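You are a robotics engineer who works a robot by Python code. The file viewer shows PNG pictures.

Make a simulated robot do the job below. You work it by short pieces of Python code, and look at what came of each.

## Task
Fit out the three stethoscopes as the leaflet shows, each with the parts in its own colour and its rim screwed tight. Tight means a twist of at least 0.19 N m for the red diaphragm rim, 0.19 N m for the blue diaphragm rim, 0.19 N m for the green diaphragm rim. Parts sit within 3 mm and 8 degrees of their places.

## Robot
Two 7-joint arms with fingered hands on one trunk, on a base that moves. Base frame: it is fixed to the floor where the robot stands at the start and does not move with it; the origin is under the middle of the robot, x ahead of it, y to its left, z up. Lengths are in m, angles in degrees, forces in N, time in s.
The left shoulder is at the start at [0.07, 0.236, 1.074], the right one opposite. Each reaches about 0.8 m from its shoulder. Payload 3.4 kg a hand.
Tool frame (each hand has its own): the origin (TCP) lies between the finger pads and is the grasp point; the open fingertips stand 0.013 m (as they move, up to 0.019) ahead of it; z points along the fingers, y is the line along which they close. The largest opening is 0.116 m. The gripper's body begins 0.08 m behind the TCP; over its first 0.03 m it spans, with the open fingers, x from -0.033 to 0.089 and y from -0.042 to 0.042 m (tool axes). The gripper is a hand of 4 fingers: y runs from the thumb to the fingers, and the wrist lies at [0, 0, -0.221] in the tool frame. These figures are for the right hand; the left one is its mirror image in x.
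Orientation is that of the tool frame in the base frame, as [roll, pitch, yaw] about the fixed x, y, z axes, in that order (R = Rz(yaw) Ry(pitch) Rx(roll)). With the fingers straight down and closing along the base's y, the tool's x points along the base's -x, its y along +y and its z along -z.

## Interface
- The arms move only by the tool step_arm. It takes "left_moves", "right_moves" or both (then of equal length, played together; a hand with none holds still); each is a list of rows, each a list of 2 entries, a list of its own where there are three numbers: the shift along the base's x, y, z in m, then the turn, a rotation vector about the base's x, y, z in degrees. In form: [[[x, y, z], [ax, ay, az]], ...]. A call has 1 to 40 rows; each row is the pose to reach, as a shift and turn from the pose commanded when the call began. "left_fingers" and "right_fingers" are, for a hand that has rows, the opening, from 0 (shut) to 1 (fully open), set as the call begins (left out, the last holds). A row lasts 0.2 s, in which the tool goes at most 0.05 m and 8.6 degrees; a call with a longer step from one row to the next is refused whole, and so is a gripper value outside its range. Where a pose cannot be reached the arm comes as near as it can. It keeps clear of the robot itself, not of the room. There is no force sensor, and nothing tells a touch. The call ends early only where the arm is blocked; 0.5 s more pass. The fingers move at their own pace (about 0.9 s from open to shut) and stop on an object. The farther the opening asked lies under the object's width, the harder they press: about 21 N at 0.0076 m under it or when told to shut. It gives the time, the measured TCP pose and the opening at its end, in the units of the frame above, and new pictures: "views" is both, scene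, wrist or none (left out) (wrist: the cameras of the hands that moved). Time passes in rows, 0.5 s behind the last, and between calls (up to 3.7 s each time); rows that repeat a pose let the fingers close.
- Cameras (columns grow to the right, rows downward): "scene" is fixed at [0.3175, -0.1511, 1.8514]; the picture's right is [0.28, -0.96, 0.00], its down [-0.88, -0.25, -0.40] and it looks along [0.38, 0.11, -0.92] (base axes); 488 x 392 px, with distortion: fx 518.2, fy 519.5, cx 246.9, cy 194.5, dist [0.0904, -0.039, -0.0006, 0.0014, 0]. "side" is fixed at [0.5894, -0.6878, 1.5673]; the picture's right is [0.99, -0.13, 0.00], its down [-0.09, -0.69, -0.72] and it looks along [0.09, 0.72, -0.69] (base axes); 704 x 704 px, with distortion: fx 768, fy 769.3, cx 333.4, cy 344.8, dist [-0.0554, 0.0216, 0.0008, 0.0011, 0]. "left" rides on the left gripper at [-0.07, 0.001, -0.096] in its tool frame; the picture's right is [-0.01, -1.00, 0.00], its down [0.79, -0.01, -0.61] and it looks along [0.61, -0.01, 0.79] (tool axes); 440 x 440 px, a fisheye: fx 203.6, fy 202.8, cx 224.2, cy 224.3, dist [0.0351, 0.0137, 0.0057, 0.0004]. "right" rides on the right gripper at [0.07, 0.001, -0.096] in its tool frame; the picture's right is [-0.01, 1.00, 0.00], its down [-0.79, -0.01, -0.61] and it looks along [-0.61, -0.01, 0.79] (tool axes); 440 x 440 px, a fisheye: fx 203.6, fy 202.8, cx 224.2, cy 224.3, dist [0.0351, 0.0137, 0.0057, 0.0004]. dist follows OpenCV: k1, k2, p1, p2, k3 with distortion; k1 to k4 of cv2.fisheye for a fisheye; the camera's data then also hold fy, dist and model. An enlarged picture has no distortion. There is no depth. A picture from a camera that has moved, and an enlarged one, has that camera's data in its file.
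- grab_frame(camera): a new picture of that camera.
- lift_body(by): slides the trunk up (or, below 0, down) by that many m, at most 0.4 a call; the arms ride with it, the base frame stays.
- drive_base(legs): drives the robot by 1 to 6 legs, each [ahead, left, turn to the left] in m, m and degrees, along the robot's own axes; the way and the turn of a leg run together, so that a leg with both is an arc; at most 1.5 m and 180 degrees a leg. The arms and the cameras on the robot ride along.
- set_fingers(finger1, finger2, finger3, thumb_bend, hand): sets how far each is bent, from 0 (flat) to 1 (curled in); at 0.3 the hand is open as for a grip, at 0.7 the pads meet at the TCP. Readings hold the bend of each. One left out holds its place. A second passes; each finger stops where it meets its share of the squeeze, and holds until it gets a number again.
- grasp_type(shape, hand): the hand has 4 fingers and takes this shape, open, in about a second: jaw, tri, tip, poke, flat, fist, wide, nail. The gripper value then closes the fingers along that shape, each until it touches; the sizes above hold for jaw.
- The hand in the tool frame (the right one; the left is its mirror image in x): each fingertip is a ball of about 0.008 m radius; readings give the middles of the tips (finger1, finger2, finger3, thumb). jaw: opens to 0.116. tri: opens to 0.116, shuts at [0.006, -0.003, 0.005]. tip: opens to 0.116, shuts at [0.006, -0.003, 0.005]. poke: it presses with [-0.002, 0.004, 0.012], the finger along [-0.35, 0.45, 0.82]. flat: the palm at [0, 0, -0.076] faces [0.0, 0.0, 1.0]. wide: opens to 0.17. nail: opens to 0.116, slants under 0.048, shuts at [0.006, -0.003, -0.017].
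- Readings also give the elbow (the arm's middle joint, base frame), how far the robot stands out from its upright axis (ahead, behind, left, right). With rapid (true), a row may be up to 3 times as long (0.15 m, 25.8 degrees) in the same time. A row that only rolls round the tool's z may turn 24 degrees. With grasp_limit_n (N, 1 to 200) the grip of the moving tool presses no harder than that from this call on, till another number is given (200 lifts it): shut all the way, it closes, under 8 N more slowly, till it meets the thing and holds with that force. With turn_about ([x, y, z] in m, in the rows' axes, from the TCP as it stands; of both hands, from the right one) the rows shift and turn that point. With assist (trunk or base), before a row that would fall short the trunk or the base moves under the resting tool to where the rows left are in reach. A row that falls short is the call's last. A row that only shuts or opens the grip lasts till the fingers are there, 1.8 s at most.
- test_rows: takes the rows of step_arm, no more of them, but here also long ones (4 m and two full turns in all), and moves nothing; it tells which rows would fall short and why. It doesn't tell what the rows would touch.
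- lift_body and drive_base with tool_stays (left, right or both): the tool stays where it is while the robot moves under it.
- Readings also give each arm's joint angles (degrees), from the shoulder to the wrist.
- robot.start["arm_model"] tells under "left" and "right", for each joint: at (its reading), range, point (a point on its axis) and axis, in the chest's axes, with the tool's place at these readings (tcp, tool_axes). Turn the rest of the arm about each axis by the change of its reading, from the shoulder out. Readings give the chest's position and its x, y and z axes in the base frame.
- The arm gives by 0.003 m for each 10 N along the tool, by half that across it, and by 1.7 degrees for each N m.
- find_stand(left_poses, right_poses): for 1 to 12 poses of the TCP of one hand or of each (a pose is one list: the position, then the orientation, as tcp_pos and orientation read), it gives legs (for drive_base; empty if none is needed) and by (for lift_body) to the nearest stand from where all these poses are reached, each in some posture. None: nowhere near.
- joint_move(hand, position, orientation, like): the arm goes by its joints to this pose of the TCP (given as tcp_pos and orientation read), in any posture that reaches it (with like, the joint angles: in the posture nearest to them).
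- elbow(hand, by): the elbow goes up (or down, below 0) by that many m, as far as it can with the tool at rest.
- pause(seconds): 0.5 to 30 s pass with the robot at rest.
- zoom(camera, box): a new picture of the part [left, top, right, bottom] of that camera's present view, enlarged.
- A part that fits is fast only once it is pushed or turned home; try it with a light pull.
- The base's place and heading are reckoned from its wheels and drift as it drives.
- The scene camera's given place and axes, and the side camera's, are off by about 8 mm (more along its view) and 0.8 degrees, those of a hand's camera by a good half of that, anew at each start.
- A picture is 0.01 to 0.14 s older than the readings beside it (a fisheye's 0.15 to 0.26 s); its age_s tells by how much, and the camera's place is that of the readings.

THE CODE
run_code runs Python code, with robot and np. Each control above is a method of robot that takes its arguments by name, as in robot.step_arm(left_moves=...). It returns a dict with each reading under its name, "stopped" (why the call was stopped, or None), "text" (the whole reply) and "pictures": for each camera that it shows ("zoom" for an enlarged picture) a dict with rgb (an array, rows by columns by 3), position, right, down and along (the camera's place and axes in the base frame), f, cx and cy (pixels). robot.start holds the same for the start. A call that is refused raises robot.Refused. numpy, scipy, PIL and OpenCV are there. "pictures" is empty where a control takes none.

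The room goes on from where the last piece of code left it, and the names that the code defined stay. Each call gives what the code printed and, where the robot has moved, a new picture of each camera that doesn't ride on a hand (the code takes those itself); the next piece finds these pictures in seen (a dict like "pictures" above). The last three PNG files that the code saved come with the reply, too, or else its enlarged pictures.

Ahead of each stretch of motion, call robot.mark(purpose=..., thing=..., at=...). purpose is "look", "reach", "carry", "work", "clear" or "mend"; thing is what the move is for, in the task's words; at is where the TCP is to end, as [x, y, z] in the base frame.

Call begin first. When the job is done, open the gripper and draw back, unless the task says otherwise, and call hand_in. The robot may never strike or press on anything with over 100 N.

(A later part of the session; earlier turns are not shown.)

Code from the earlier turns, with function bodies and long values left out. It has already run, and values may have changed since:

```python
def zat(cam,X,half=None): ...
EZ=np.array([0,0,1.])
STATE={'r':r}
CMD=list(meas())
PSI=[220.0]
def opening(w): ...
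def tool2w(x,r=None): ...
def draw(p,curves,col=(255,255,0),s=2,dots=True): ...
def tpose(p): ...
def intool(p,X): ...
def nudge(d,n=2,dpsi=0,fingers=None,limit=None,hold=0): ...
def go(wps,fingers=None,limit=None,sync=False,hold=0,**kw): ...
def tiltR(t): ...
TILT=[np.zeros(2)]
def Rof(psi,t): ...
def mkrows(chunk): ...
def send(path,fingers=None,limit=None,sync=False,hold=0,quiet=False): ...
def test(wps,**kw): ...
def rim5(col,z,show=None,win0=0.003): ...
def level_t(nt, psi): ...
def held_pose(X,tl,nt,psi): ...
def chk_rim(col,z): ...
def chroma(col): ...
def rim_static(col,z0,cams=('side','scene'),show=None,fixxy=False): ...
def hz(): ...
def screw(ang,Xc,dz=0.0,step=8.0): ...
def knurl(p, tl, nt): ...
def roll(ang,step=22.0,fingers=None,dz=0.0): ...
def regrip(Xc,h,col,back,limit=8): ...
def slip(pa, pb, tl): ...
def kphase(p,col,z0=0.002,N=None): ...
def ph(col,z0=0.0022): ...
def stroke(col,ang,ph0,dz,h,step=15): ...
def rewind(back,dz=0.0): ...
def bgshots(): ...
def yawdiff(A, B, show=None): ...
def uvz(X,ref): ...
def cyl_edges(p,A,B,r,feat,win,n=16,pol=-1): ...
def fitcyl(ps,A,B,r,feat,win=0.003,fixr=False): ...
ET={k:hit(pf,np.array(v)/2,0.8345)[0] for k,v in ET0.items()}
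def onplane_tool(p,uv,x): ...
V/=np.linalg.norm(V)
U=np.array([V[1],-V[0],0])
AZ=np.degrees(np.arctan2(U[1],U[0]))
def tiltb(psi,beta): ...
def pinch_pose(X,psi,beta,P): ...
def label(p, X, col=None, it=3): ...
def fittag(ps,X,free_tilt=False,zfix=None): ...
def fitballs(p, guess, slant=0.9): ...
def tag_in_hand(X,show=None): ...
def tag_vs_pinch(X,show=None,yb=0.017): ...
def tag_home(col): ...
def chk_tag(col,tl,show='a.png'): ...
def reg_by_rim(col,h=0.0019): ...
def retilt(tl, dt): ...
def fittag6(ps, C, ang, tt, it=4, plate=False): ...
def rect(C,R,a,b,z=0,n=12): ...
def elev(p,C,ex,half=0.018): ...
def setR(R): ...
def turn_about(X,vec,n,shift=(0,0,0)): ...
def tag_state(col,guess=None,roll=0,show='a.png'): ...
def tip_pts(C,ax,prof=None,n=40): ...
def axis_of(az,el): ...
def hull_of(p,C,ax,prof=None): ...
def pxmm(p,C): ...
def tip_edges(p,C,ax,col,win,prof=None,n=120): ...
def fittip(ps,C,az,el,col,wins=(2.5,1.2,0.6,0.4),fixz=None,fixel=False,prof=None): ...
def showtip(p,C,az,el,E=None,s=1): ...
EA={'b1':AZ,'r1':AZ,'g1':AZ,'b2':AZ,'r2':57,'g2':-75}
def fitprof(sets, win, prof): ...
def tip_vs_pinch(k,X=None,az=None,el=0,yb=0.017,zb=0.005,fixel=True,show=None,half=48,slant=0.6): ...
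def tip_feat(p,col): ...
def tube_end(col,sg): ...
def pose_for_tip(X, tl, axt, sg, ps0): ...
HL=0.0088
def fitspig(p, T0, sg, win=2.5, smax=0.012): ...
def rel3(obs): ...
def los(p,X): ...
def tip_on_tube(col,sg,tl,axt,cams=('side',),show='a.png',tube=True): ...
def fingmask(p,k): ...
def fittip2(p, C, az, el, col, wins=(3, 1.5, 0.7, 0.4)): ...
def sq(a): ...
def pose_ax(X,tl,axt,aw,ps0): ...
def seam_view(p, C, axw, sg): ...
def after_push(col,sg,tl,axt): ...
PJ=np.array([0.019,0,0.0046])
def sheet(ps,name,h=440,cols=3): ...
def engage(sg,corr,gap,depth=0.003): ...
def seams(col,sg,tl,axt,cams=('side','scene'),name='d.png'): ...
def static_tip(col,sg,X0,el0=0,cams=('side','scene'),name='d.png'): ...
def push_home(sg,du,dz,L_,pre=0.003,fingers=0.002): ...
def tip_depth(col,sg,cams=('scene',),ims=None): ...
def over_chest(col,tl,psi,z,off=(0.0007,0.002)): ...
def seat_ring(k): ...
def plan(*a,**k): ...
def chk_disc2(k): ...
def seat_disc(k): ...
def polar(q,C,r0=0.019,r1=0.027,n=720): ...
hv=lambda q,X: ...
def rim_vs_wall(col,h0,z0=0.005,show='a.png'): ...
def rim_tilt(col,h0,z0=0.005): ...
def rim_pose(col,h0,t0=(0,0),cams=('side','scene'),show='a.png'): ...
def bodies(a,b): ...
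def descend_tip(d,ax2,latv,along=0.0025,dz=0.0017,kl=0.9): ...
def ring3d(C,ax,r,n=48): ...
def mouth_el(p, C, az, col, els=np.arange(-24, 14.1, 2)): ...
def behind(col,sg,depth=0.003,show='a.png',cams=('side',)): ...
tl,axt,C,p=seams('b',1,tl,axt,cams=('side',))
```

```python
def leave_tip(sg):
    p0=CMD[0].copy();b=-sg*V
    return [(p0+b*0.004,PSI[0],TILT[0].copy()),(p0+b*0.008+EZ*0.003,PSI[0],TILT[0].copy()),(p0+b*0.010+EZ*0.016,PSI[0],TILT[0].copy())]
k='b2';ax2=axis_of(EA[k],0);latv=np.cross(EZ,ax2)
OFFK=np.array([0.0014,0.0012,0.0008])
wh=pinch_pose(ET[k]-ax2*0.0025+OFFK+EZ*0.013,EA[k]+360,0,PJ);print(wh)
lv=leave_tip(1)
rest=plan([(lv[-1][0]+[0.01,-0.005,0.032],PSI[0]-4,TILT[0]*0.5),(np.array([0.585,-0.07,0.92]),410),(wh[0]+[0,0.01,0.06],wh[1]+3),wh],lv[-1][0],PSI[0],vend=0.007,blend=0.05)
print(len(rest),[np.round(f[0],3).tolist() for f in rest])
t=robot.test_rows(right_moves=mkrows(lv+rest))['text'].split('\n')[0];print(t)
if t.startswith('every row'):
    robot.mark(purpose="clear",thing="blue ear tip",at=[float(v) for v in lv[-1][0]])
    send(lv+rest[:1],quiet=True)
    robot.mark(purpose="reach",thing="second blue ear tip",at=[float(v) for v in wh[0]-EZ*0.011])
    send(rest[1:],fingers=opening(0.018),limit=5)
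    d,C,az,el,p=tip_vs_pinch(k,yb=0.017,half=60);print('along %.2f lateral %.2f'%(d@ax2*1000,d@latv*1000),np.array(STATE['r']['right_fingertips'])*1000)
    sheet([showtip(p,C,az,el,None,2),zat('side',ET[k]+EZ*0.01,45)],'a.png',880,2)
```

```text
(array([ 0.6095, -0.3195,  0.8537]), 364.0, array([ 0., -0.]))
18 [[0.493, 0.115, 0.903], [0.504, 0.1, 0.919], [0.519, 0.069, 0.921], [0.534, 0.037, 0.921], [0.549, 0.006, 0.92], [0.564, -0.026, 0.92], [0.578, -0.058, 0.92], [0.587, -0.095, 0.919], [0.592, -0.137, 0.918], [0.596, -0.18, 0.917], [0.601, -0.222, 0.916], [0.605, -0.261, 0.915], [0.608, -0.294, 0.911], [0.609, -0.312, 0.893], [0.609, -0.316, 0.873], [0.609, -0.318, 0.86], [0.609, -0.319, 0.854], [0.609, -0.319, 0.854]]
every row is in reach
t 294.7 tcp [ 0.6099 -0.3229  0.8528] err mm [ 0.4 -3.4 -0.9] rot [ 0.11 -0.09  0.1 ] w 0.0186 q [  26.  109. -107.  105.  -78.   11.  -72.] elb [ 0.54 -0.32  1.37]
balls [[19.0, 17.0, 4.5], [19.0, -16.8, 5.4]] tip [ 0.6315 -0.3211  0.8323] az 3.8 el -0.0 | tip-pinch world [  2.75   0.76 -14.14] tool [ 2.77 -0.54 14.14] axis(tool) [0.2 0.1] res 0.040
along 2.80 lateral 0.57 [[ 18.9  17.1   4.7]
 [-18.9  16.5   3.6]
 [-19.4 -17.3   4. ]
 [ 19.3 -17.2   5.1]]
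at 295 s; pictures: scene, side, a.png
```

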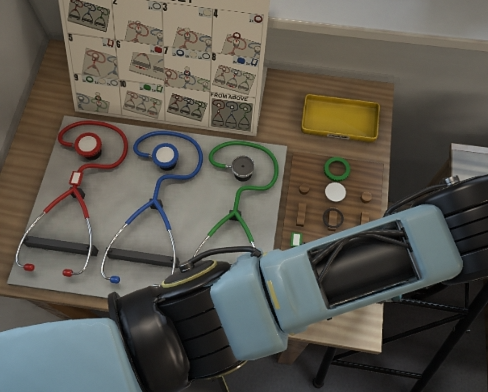

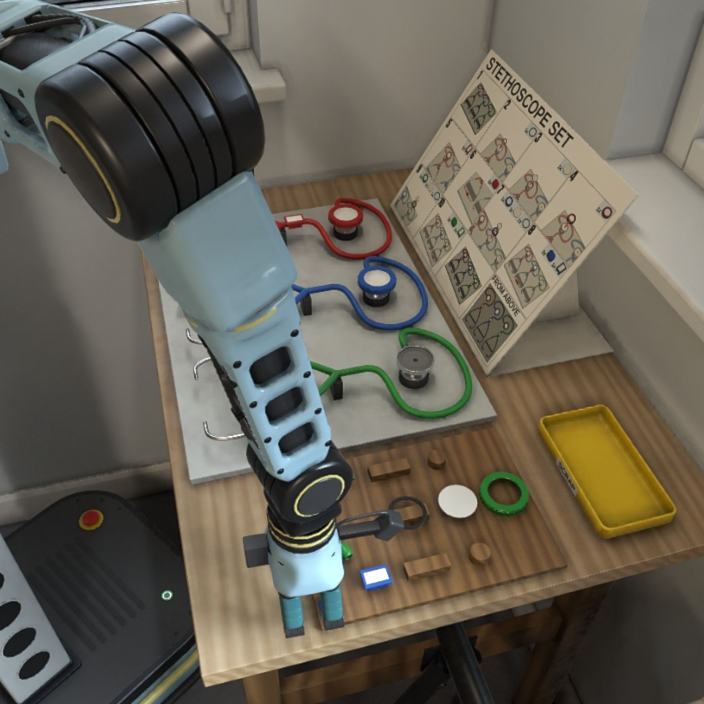

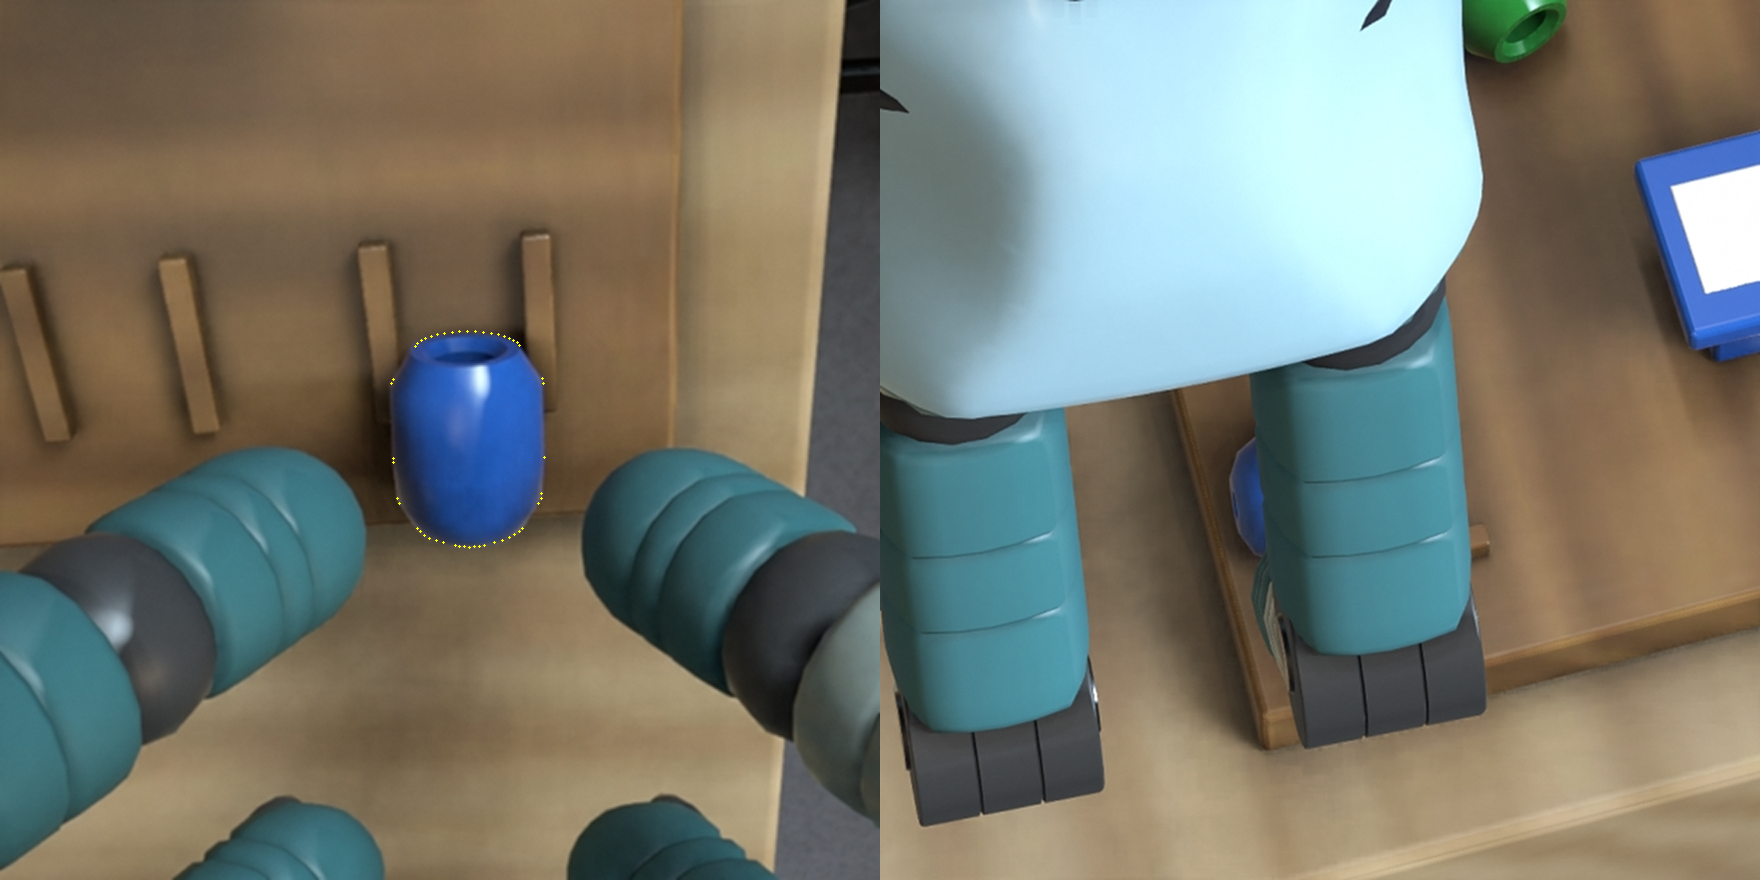

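```python
descend_tip(d,ax2,latv,dz=0.0012,kl=0.2)
d,C,az,el,p=tip_vs_pinch(k,yb=0.017,half=60);print('along %.2f lateral %.2f'%(d@ax2*1000,d@latv*1000),np.array(STATE['r']['right_fingertips'])*1000)
sheet([showtip(p,C,az,el,None,2),zat('side',ET[k]+EZ*0.005,35)],'a.png',880,2)
```

```text
t 295.8 tcp [ 0.6091 -0.3217  0.8418] err mm [-0.6 -2.4  1. ] rot [ 0.01 -0.2   0.1 ] w 0.0188 q [  26.  106. -107.  103.  -79.    9.  -70.] elb [ 0.54 -0.32  1.36]
balls [[19.0, 16.8, 4.4], [19.0, -16.7, 5.4]] tip [ 0.6304 -0.319   0.8335] az 4.1 el -0.0 | tip-pinch world [ 1.94  1.45 -2.19] tool [ 2.03 -1.31  2.2 ] axis(tool) [-0.1  0.2] res 0.021
along 2.03 lateral 1.31 [[ 18.9  17.1   4.7]
 [-18.9  16.5   3.6]
 [-19.4 -17.3   4. ]
 [ 18.9 -16.8   3.7]]
at 296 s; pictures: scene, side, a.png
```

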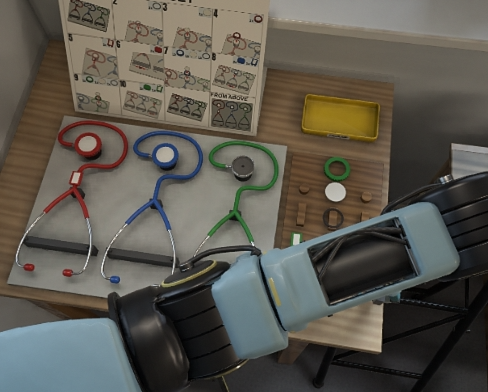

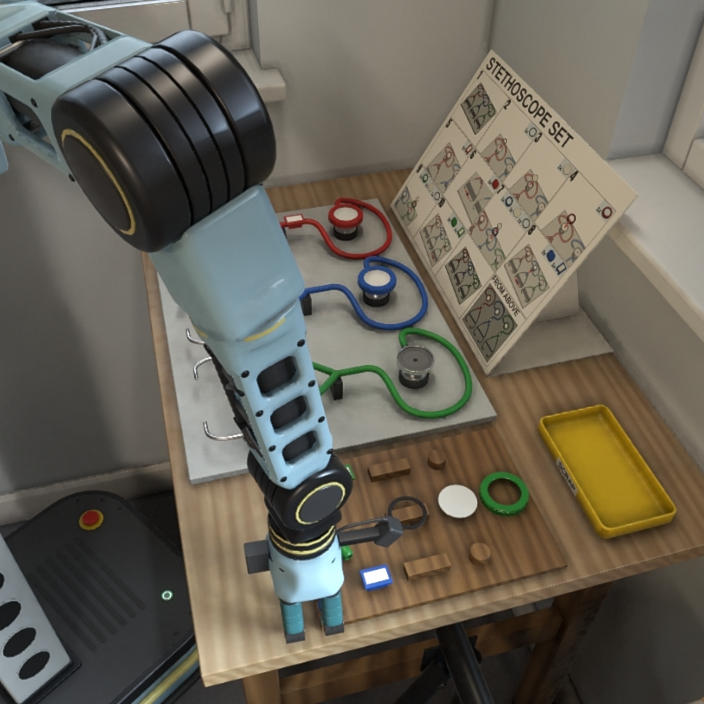

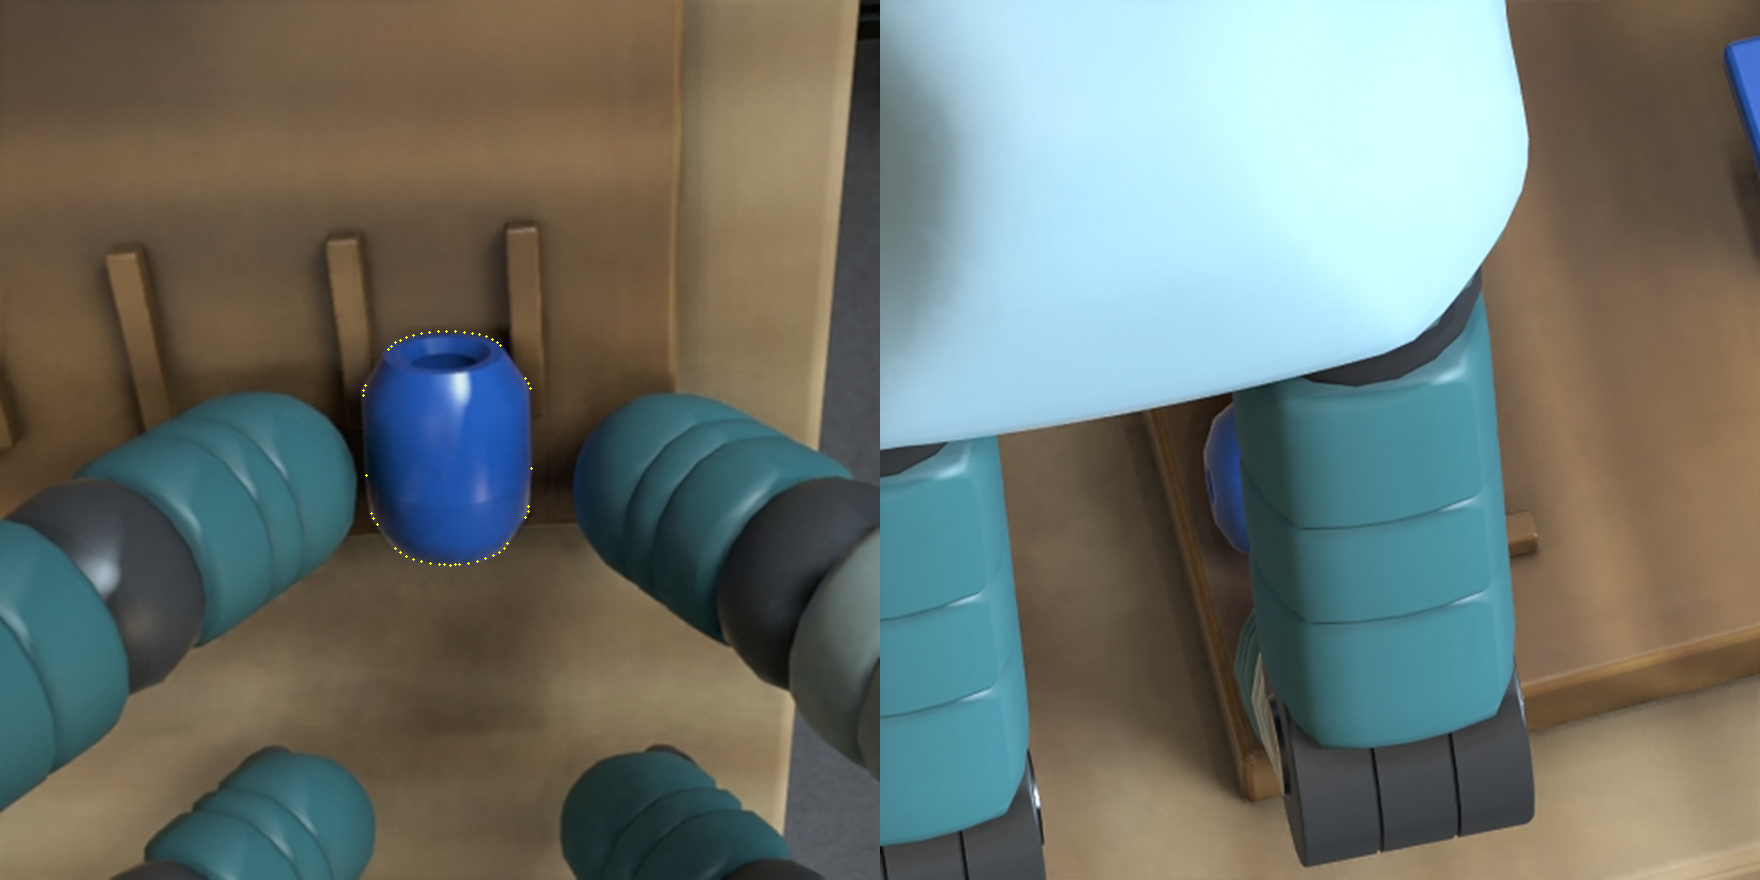

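```python
r=nudge(EZ*0.0002+latv*0.0013-ax2*0.0003,1,fingers=opening(0.009),limit=5,hold=1)
ft=np.array(r['right_fingertips'])*1000;print(ft)
if ft[0,1]-ft[3,1]<30.5:
    robot.mark(purpose="carry",thing="second blue ear tip",at=[float(v) for v in pinch_pose(tube_end('b',-1)+V*0.013,277.3,0,PJ)[0]])
    nudge(EZ*0.010,2,limit=1.5)
def held_tip(col,az0,tl0=(0.0213,0,0.0066),els=(2,-1,-4,-8),name='a.png'):
    p=zat('right',tool2w(tl0)[0],26);ims=[];out={}
    for el0 in els:
        C_,az_,el_,e,E=fittip([p],tool2w(tl0)[0],az0,el0,col,wins=(2.5,1.5,0.8,0.4),fixel=True);ax=axis_of(az_,el_)
        print(el0,(intool(p,C_)*1000).round(2),round(az_,1),round(e,3));out[el0]=(intool(p,C_),ax@tpose(p)[1])
        ims.append(draw(p,[ring3d(C_+ax*HL,ax,0.00464)],s=1))
    sheet(ims,name,490,4);print(np.array(STATE['r']['right_fingertips'])*1000);return out
HT=held_tip('b',EA[k])
```

```text
t 296.7 tcp [ 0.6079 -0.3211  0.8413] err mm [-1.5 -3.   0.3] rot [ 0.01 -0.2   0.1 ] w 0.0122 q [  25.  106. -106.  103.  -80.    9.  -69.] elb [ 0.55 -0.32  1.36]
[[ 18.4  12.9   3.4]
 [-19.4   6.4   2.1]
 [-19.2  -7.8   1.7]
 [ 18.9 -12.2   4.1]]
t 297.7 tcp [ 0.6082 -0.3197  0.851 ] err mm [-1.2 -1.6  0. ] rot [ 0.11 -0.09  0.1 ] w 0.0119 q [  25.  108. -106.  105.  -80.   10.  -69.] elb [ 0.54 -0.32  1.37]
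2 [20.67  0.08  7.11] 5.3 0.032
-1 [20.68  0.09  7.12] 5.5 0.025
-4 [20.7   0.07  7.15] 5.6 0.046
-8 [20.7  -0.    7.25] 4.4 0.068
[[ 18.5  13.    5. ]
 [-18.8  11.2   2.5]
 [-19.3 -11.    3. ]
 [ 18.9 -12.2   4.1]]
at 298 s; pictures: scene, side, a.png
```

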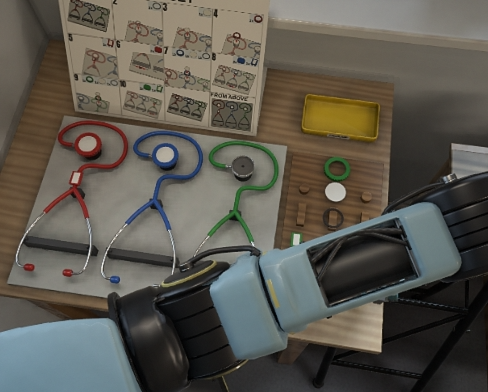

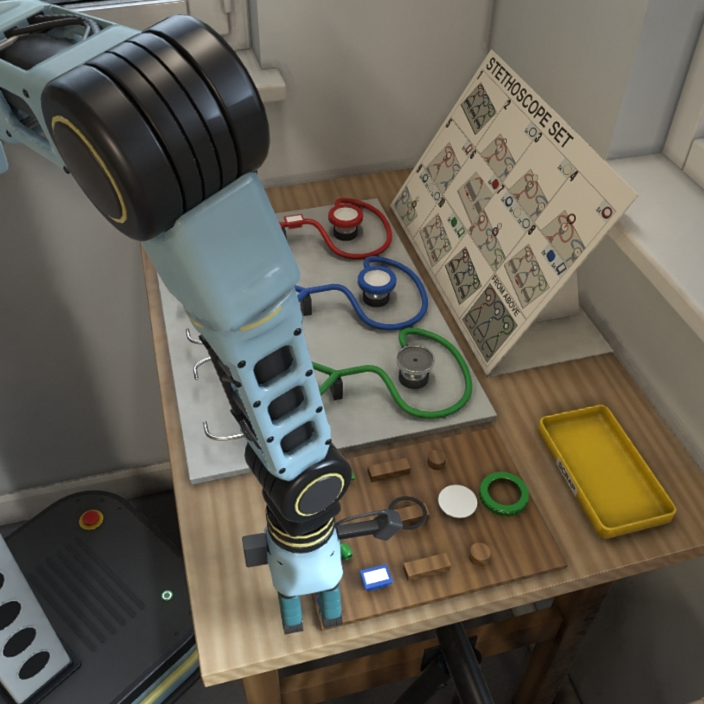

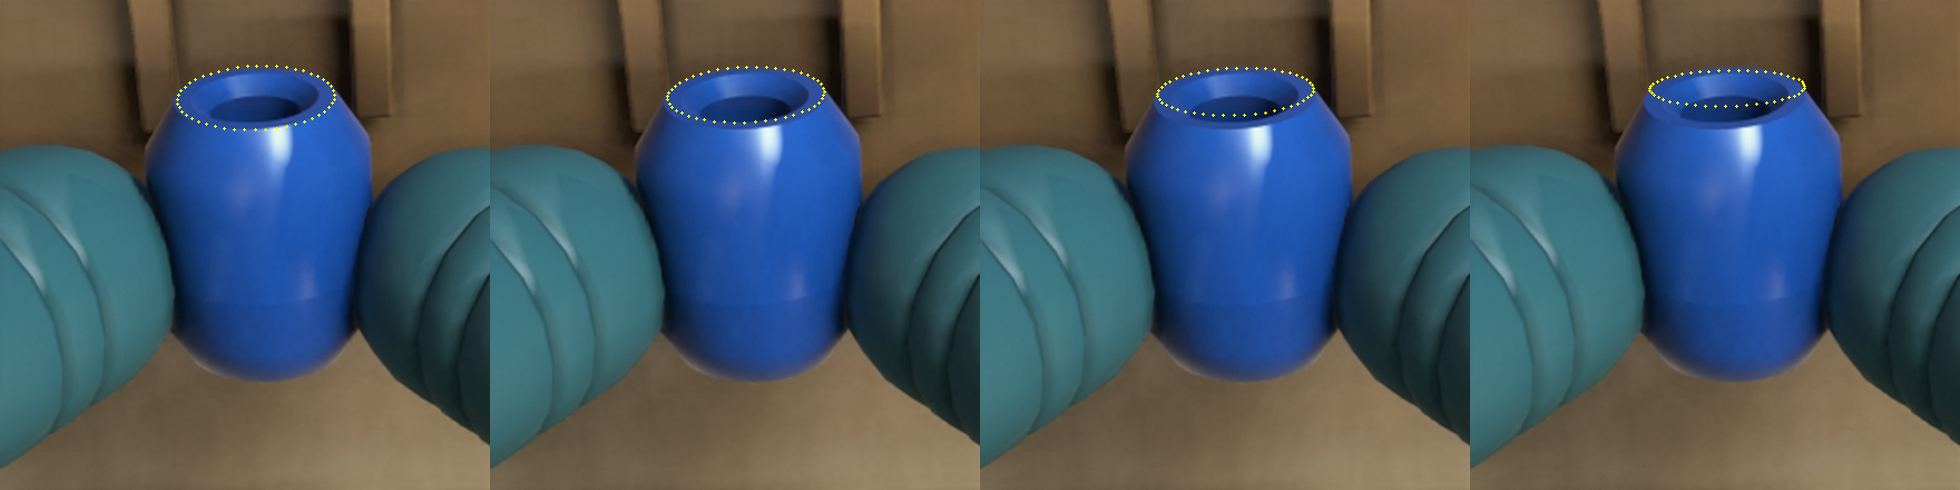

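```python
tl=(HT[2][0]+HT[-1][0])/2;axt=(HT[2][1]+HT[-1][1])/2;sg=-1;Te=tube_end('b',sg)
OFFT2=np.array([0.0011,0.0020,0.0021])
wp=pose_ax(Te-sg*V*(HL+0.0035)+OFFT2,tl,axt,sg*V,277);print(wp)
wps=[(CMD[0]+[0,0.005,0.068],PSI[0]-3,TILT[0]),(np.array([0.585,-0.07,0.92]),320),(wp[0]+[0.002,-0.002,0.046],wp[1],wp[2]),wp]
robot.mark(purpose="carry",thing="second blue ear tip",at=[float(v) for v in wp[0]])
if test(wps,vend=0.008):
    go(wps,vend=0.008)
    x,tl,axt,C,p=tip_on_tube('b',sg,tl,axt,cams=('side','scene'),show='d.png')
    print(np.array(STATE['r']['right_fingertips'])*1000)
```

```text
(array([0.4889, 0.1149, 0.8773]), np.float64(276.01748693416016), array([0.3862, 0.0407]))
18 every row is in reach
t 301.7 tcp [0.4857 0.1128 0.8768] err mm [-3.2 -2.1 -0.5] rot [ 0.16  0.52 -0.11] w 0.0114 q [  37.   51.  -84.  126. -138.   81.  112.] elb [ 0.61 -0.16  1.17]
tip in tool [20.35 -0.07  8.44] axis(tool) [-2.6  2.2] world yaw 1.2 el -2.7 res 0.022 | tip-tube end (nominal) [-1.66 12.8  -0.34]
   right tube [-1.1  -0.29 -0.13] score 0.53 tube-socket [ 0.37 -4.3   0.63]
   side tip-tube end (nominal) [-0.56 13.3   0.24] res 0.072 n 75
   side tube [ 0.07 -0.16 -0.18] score 0.64 tube-socket [ 0.44 -4.68  0.  ]
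   scene tip-tube end (nominal) [-0.3  12.5  -0.13] res 0.055 n 58
   scene tube [2.03 2.88 1.04] score 0.51 tube-socket [ 2.15 -0.83  1.59]
tube - socket (u,v,z) [ 1.26 -1.62 -2.49] [1.69, 0.83, 2.3]
[[ 18.9  13.    3.4]
 [-18.8  11.2   2.5]
 [-19.3 -11.    3. ]
 [ 18.8 -12.9   4.9]]
at 302 s; pictures: scene, side, d.png
```

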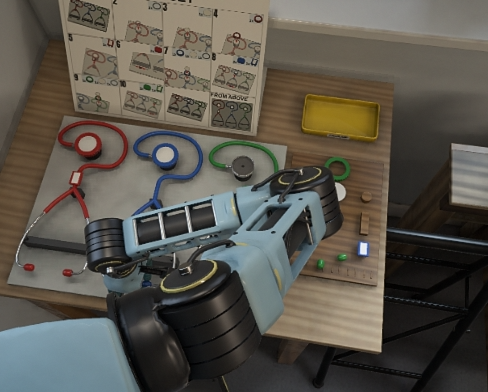

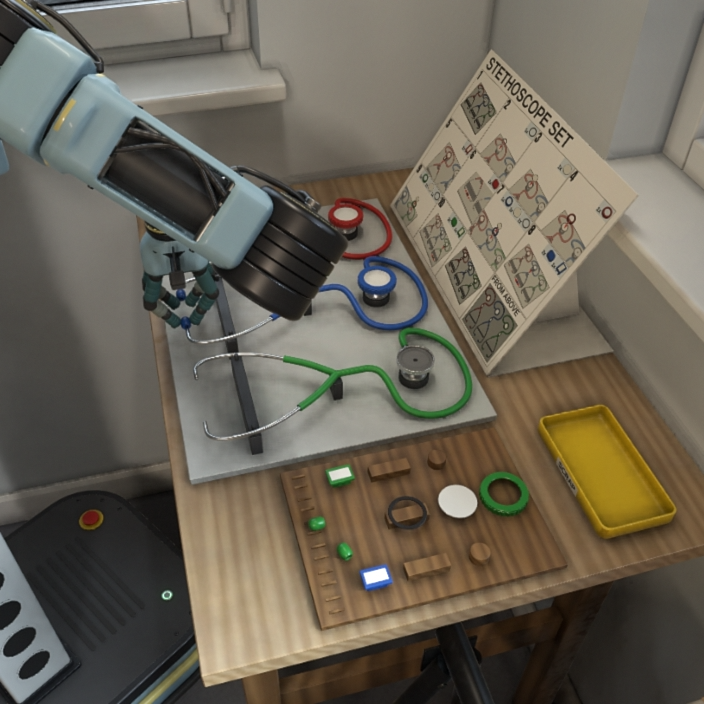

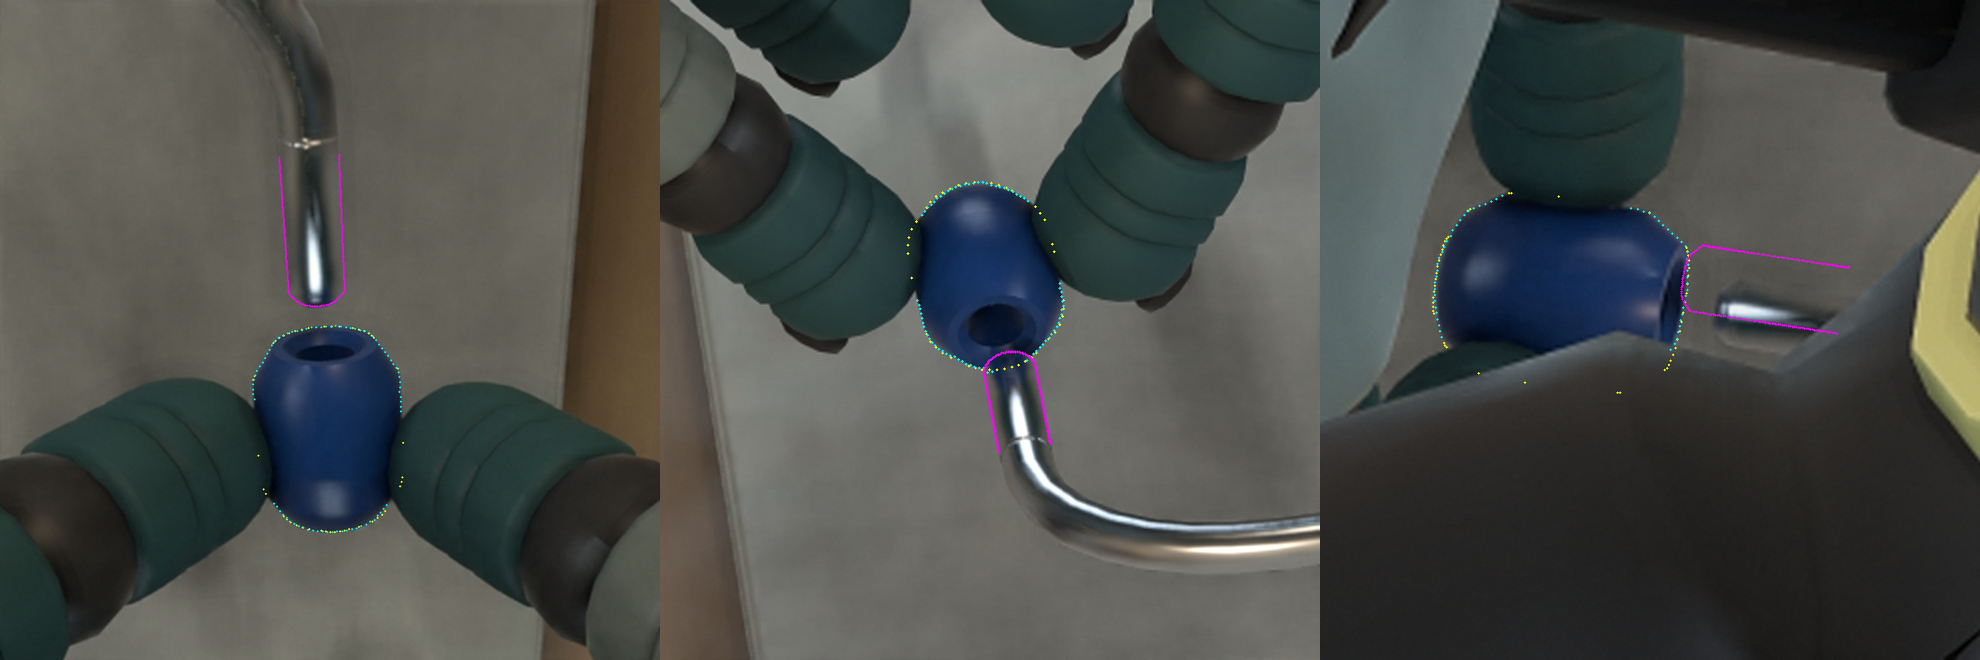

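```python
robot.mark(purpose="work",thing="second blue ear tip",at=[float(v) for v in CMD[0]-V*0.009])
engage(-1,U*0.0005-EZ*0.0009,0.0034,0.0018)
tl,axt,C,p=seams('b',-1,tl,axt,cams=('side','scene'))
print(np.array(STATE['r']['right_fingertips'])*1000)
HT=held_tip('b',AZ-90,tl,els=(4,1,-2,-6))
```

```text
t 303.5 tcp [0.4886 0.1074 0.876 ] err mm [-1.5 -2.4 -0.4] rot [ 0.16  0.52 -0.01] w 0.0113 q [  37.   52.  -84.  127. -138.   80.  111.] elb [ 0.61 -0.17  1.17]
tip in tool [19.08  0.22  9.79] axis(tool) [3.4 9.4] world yaw -5.0 el -10.1 res 0.055 | tip-tube end (nominal) [ 0.92  9.63 -2.02]
   side [ 0.58  9.53 -2.14] res 0.074 n 51
   scene [ 1.03  8.75 -2.19] res 0.107 n 55
right seen along = along -0.29*dz ; seen u = u +0.01*dz
side seen along = along -1.13*dz ; seen u = u +0.01*dz
scene seen along = along -0.22*dz ; seen u = u +0.21*dz
[[ 19.1  13.7   4. ]
 [-18.8  11.2   2.5]
 [-19.3 -11.    3. ]
 [ 18.8 -12.9   4.9]]
4 [19.81  0.32  8.17] -86.8 0.029
1 [19.69  0.32  8.42] -86.7 0.029
-2 [19.58  0.31  8.62] -86.9 0.037
-6 [19.41  0.33  8.99] -86.5 0.051
[[ 19.1  13.7   4. ]
 [-18.8  11.2   2.5]
 [-19.3 -11.    3. ]
 [ 18.8 -12.9   4.9]]
at 304 s; pictures: scene, side, d.png, a.png
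```

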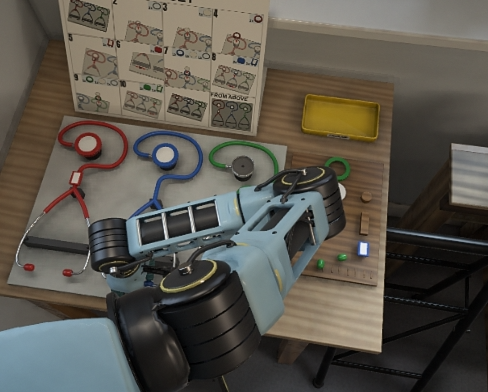

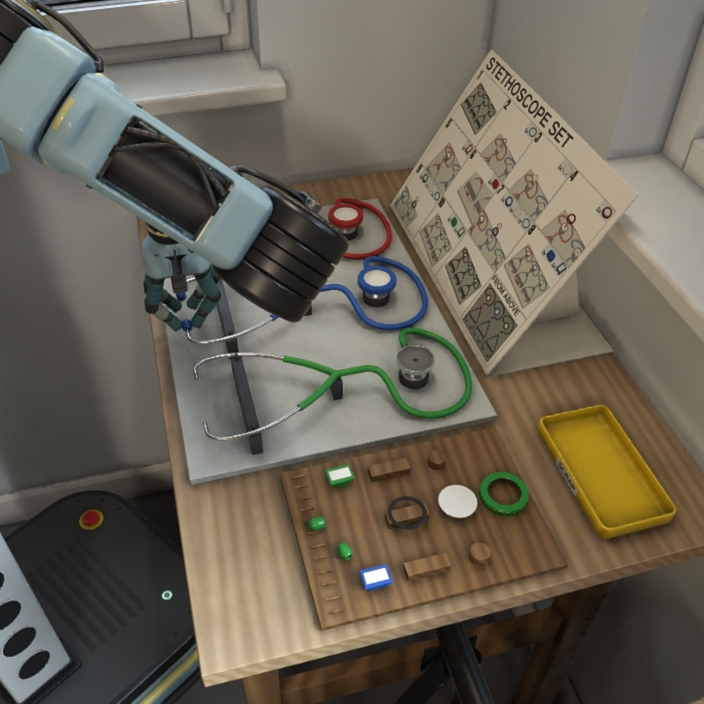

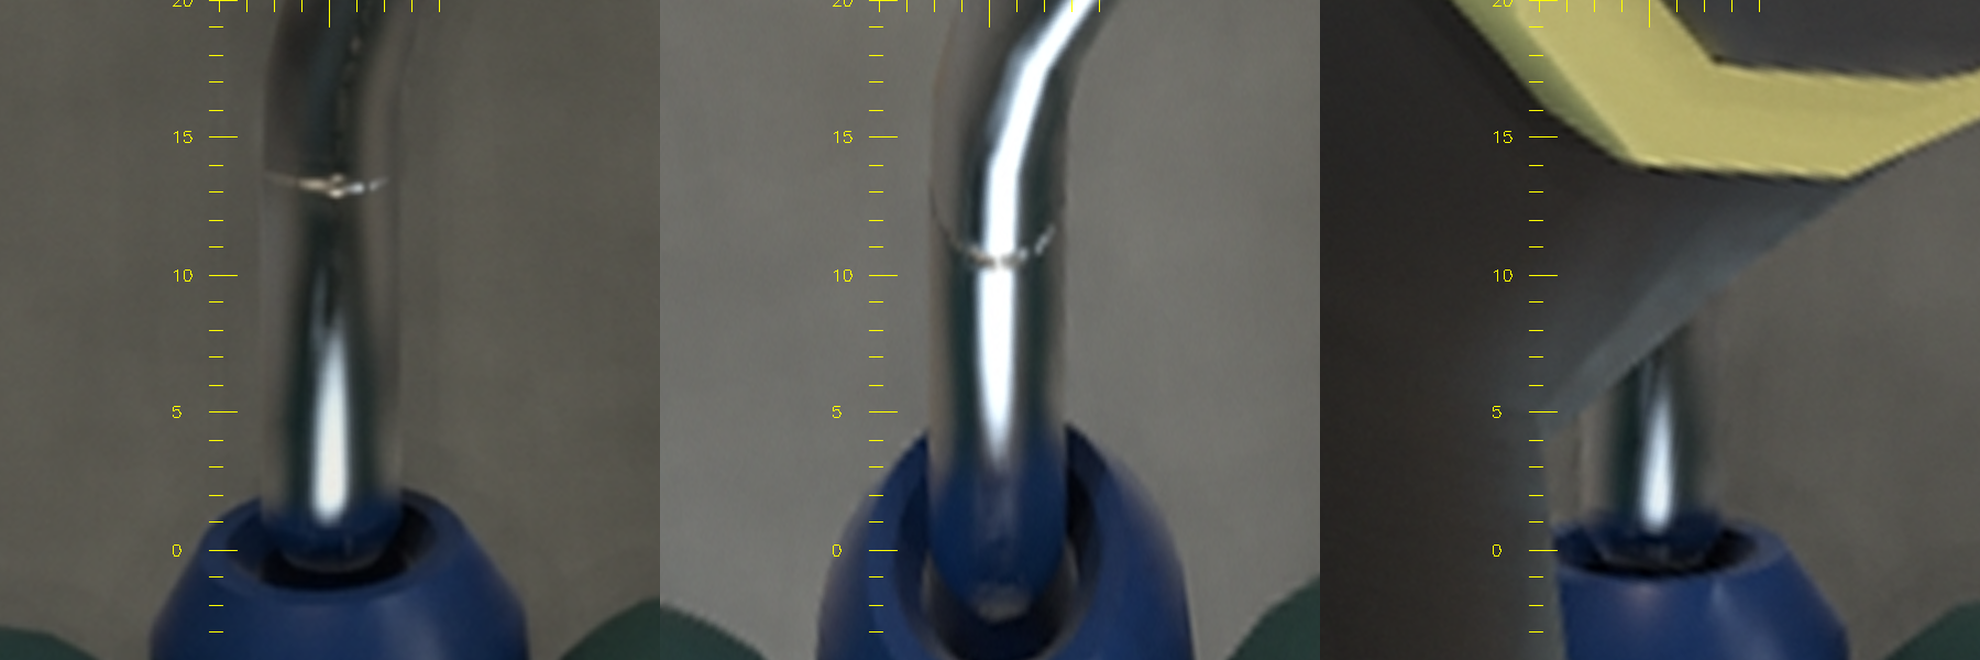

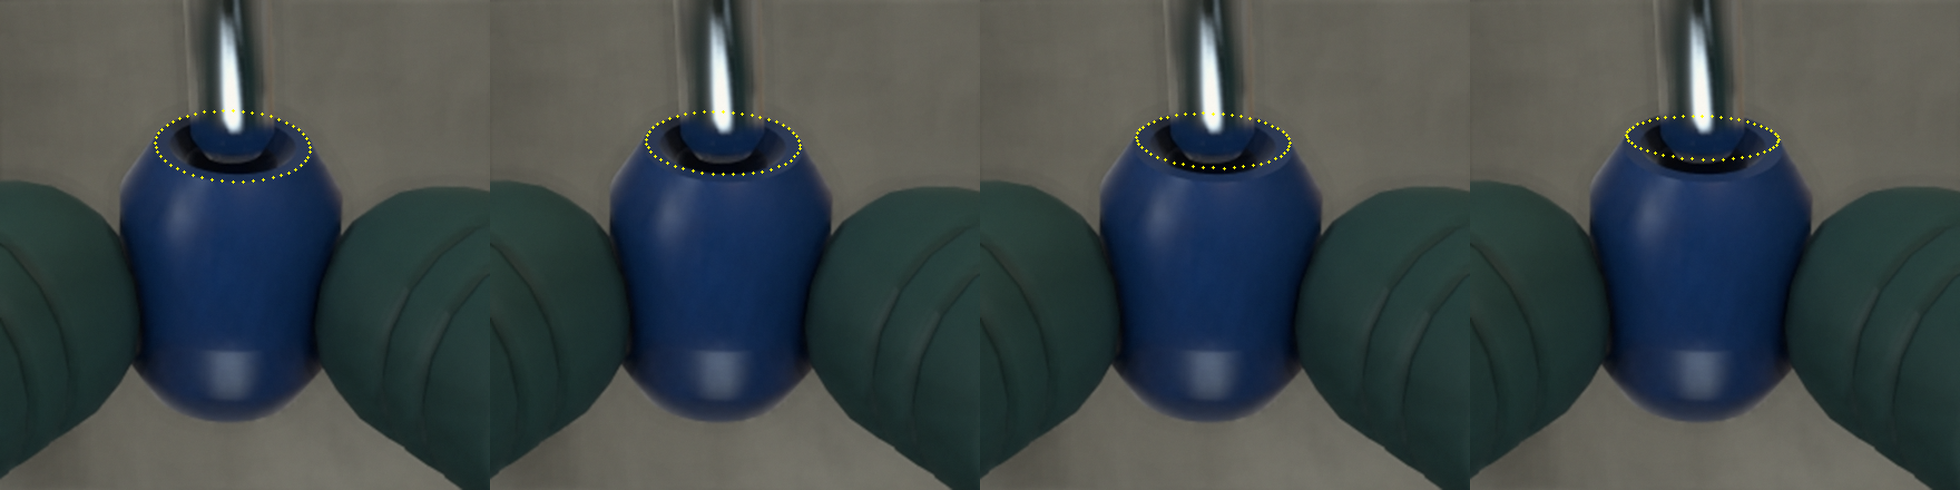

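```python
def push_on(sg,dzz,L_=0.0044):
    p0=CMD[0].copy()
    send([(p0+dzz*0.8+sg*V*0.0003,PSI[0]),(p0+dzz+sg*V*L_*0.45,PSI[0]),(p0+dzz+sg*V*(L_-0.0002),PSI[0])],limit=8,quiet=True)
    send([(p0+dzz+sg*V*L_,PSI[0])],limit=2)
push_on(-1,-U*0.0007+EZ*0.0008,0.0048)
axt=CMD[1].T@(-V);tl=np.array([0.018,0,0.0088])
tl,axt,C,p=seams('b',-1,tl,axt,cams=('side','scene'))
HT=held_tip('b',AZ-90,tl,els=(6,3,0,-4))
```

```text
t 305.6 tcp [0.4889 0.1023 0.8757] err mm [-1.1 -2.7 -1.5] rot [ 0.16  0.52 -0.01] w 0.0105 q [  36.   53.  -84.  128. -139.   80.  112.] elb [ 0.61 -0.17  1.17]
tip in tool [16.34 -0.06  8.91] axis(tool) [-0.7 -5.3] world yaw -0.6 el 4.7 res 0.042 | tip-tube end (nominal) [-0.88  6.65 -0.89]
   side [ 0.13  6.79 -0.72] res 0.038 n 59
   scene [ 0.21  6.59 -0.68] res 0.108 n 64
right seen along = along -0.33*dz ; seen u = u +0.02*dz
side seen along = along -1.13*dz ; seen u = u +0.00*dz
scene seen along = along -0.22*dz ; seen u = u +0.20*dz
6 [16.63 -0.04  8.25] -83.1 0.022
3 [16.34 -0.05  8.82] -83.1 0.022
0 [16.15 -0.04  9.18] -82.8 0.034
-4 [15.96 -0.05  9.56] -82.8 0.045
[[ 19.1  12.5   4.2]
 [-19.7   9.9   4.4]
 [-18.6  -9.6   4. ]
 [ 17.6 -13.1   3.9]]
at 306 s; pictures: scene, side, d.png, a.png
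```

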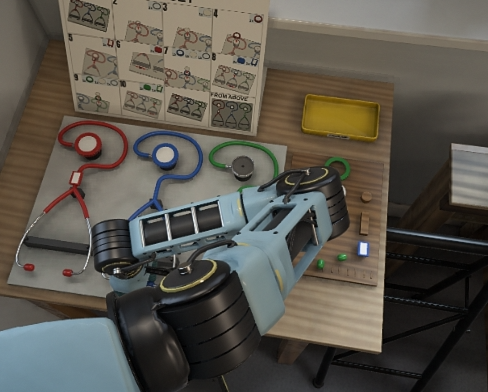

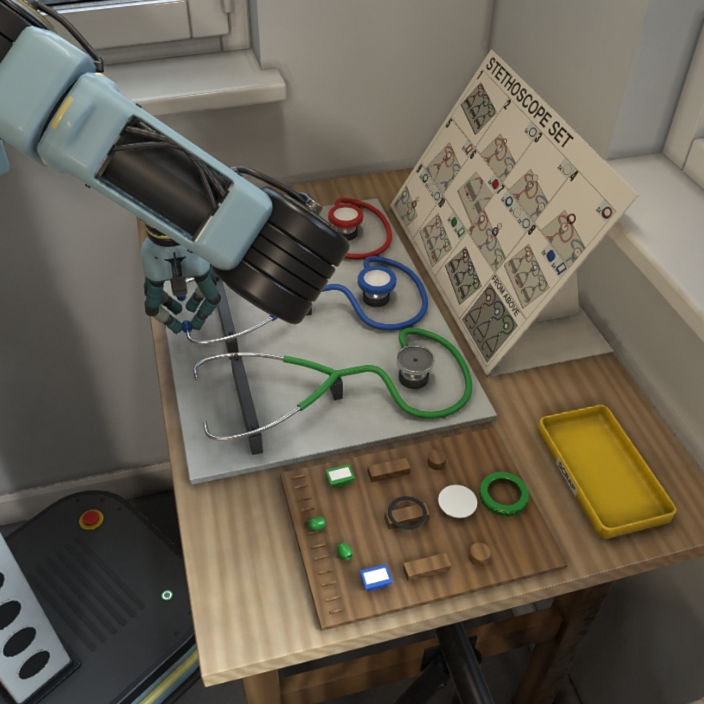

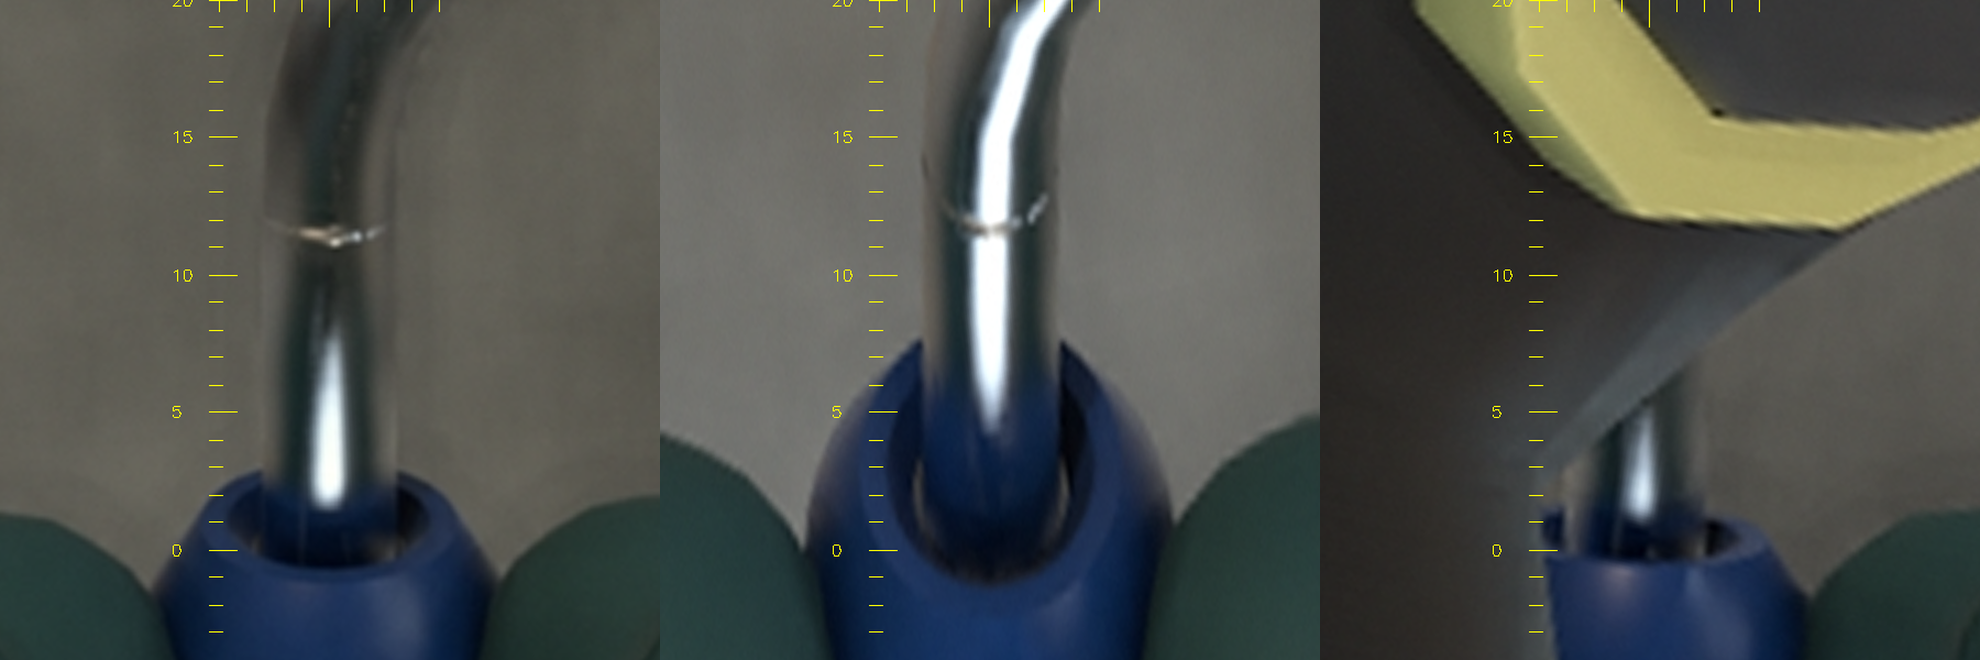

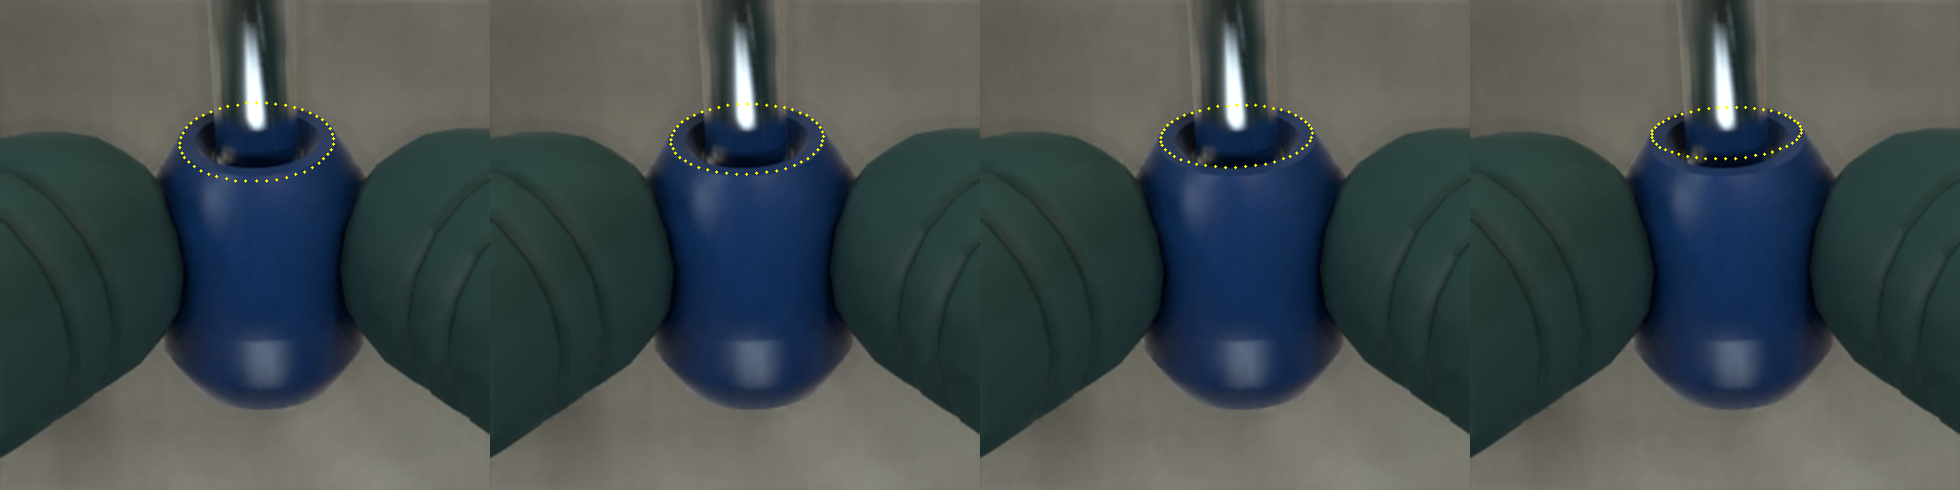

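```python
p0=CMD[0].copy();dzz=EZ*0.0009
send([(p0+dzz*0.6-V*0.0008,PSI[0]),(p0+dzz-V*0.0025,PSI[0])],limit=10,quiet=True)
send([(p0+dzz-V*0.0025,PSI[0])],limit=2)
axt=CMD[1].T@(-V);tl=np.array([0.015,0,0.0092])
tl,axt,C,p=seams('b',-1,tl,axt,cams=('side','scene'))
HT=held_tip('b',AZ-90,tl,els=(6,3,0,-4))
```

```text
t 307.4 tcp [0.4897 0.1008 0.8772] err mm [-0.6 -1.7 -0.9] rot [ 0.16  0.52 -0.01] w 0.0112 q [  36.   53.  -84.  128. -138.   80.  111.] elb [ 0.61 -0.17  1.17]
tip in tool [13.87  0.4  10.48] axis(tool) [-1.7 13.2] world yaw 0.4 el -13.9 res 0.056 | tip-tube end (nominal) [ 0.93  6.17 -1.6 ]
   side [ 0.17  6.78 -0.93] res 0.108 n 50
   scene [ 0.24  7.37 -1.48] res 0.073 n 46
right seen along = along -0.33*dz ; seen u = u +0.02*dz
side seen along = along -1.12*dz ; seen u = u +0.01*dz
scene seen along = along -0.22*dz ; seen u = u +0.21*dz
6 [15.24  0.44  7.84] -83.2 0.044
3 [14.94  0.43  8.41] -83.0 0.032
0 [14.69  0.43  8.87] -82.7 0.023
-4 [14.49  0.41  9.23] -83.0 0.039
[[ 19.6  13.    4.8]
 [-18.9  12.2   3.9]
 [-19.2 -11.9   4. ]
 [ 18.5 -13.1   3.7]]
at 307 s; pictures: scene, side, d.png, a.png
```

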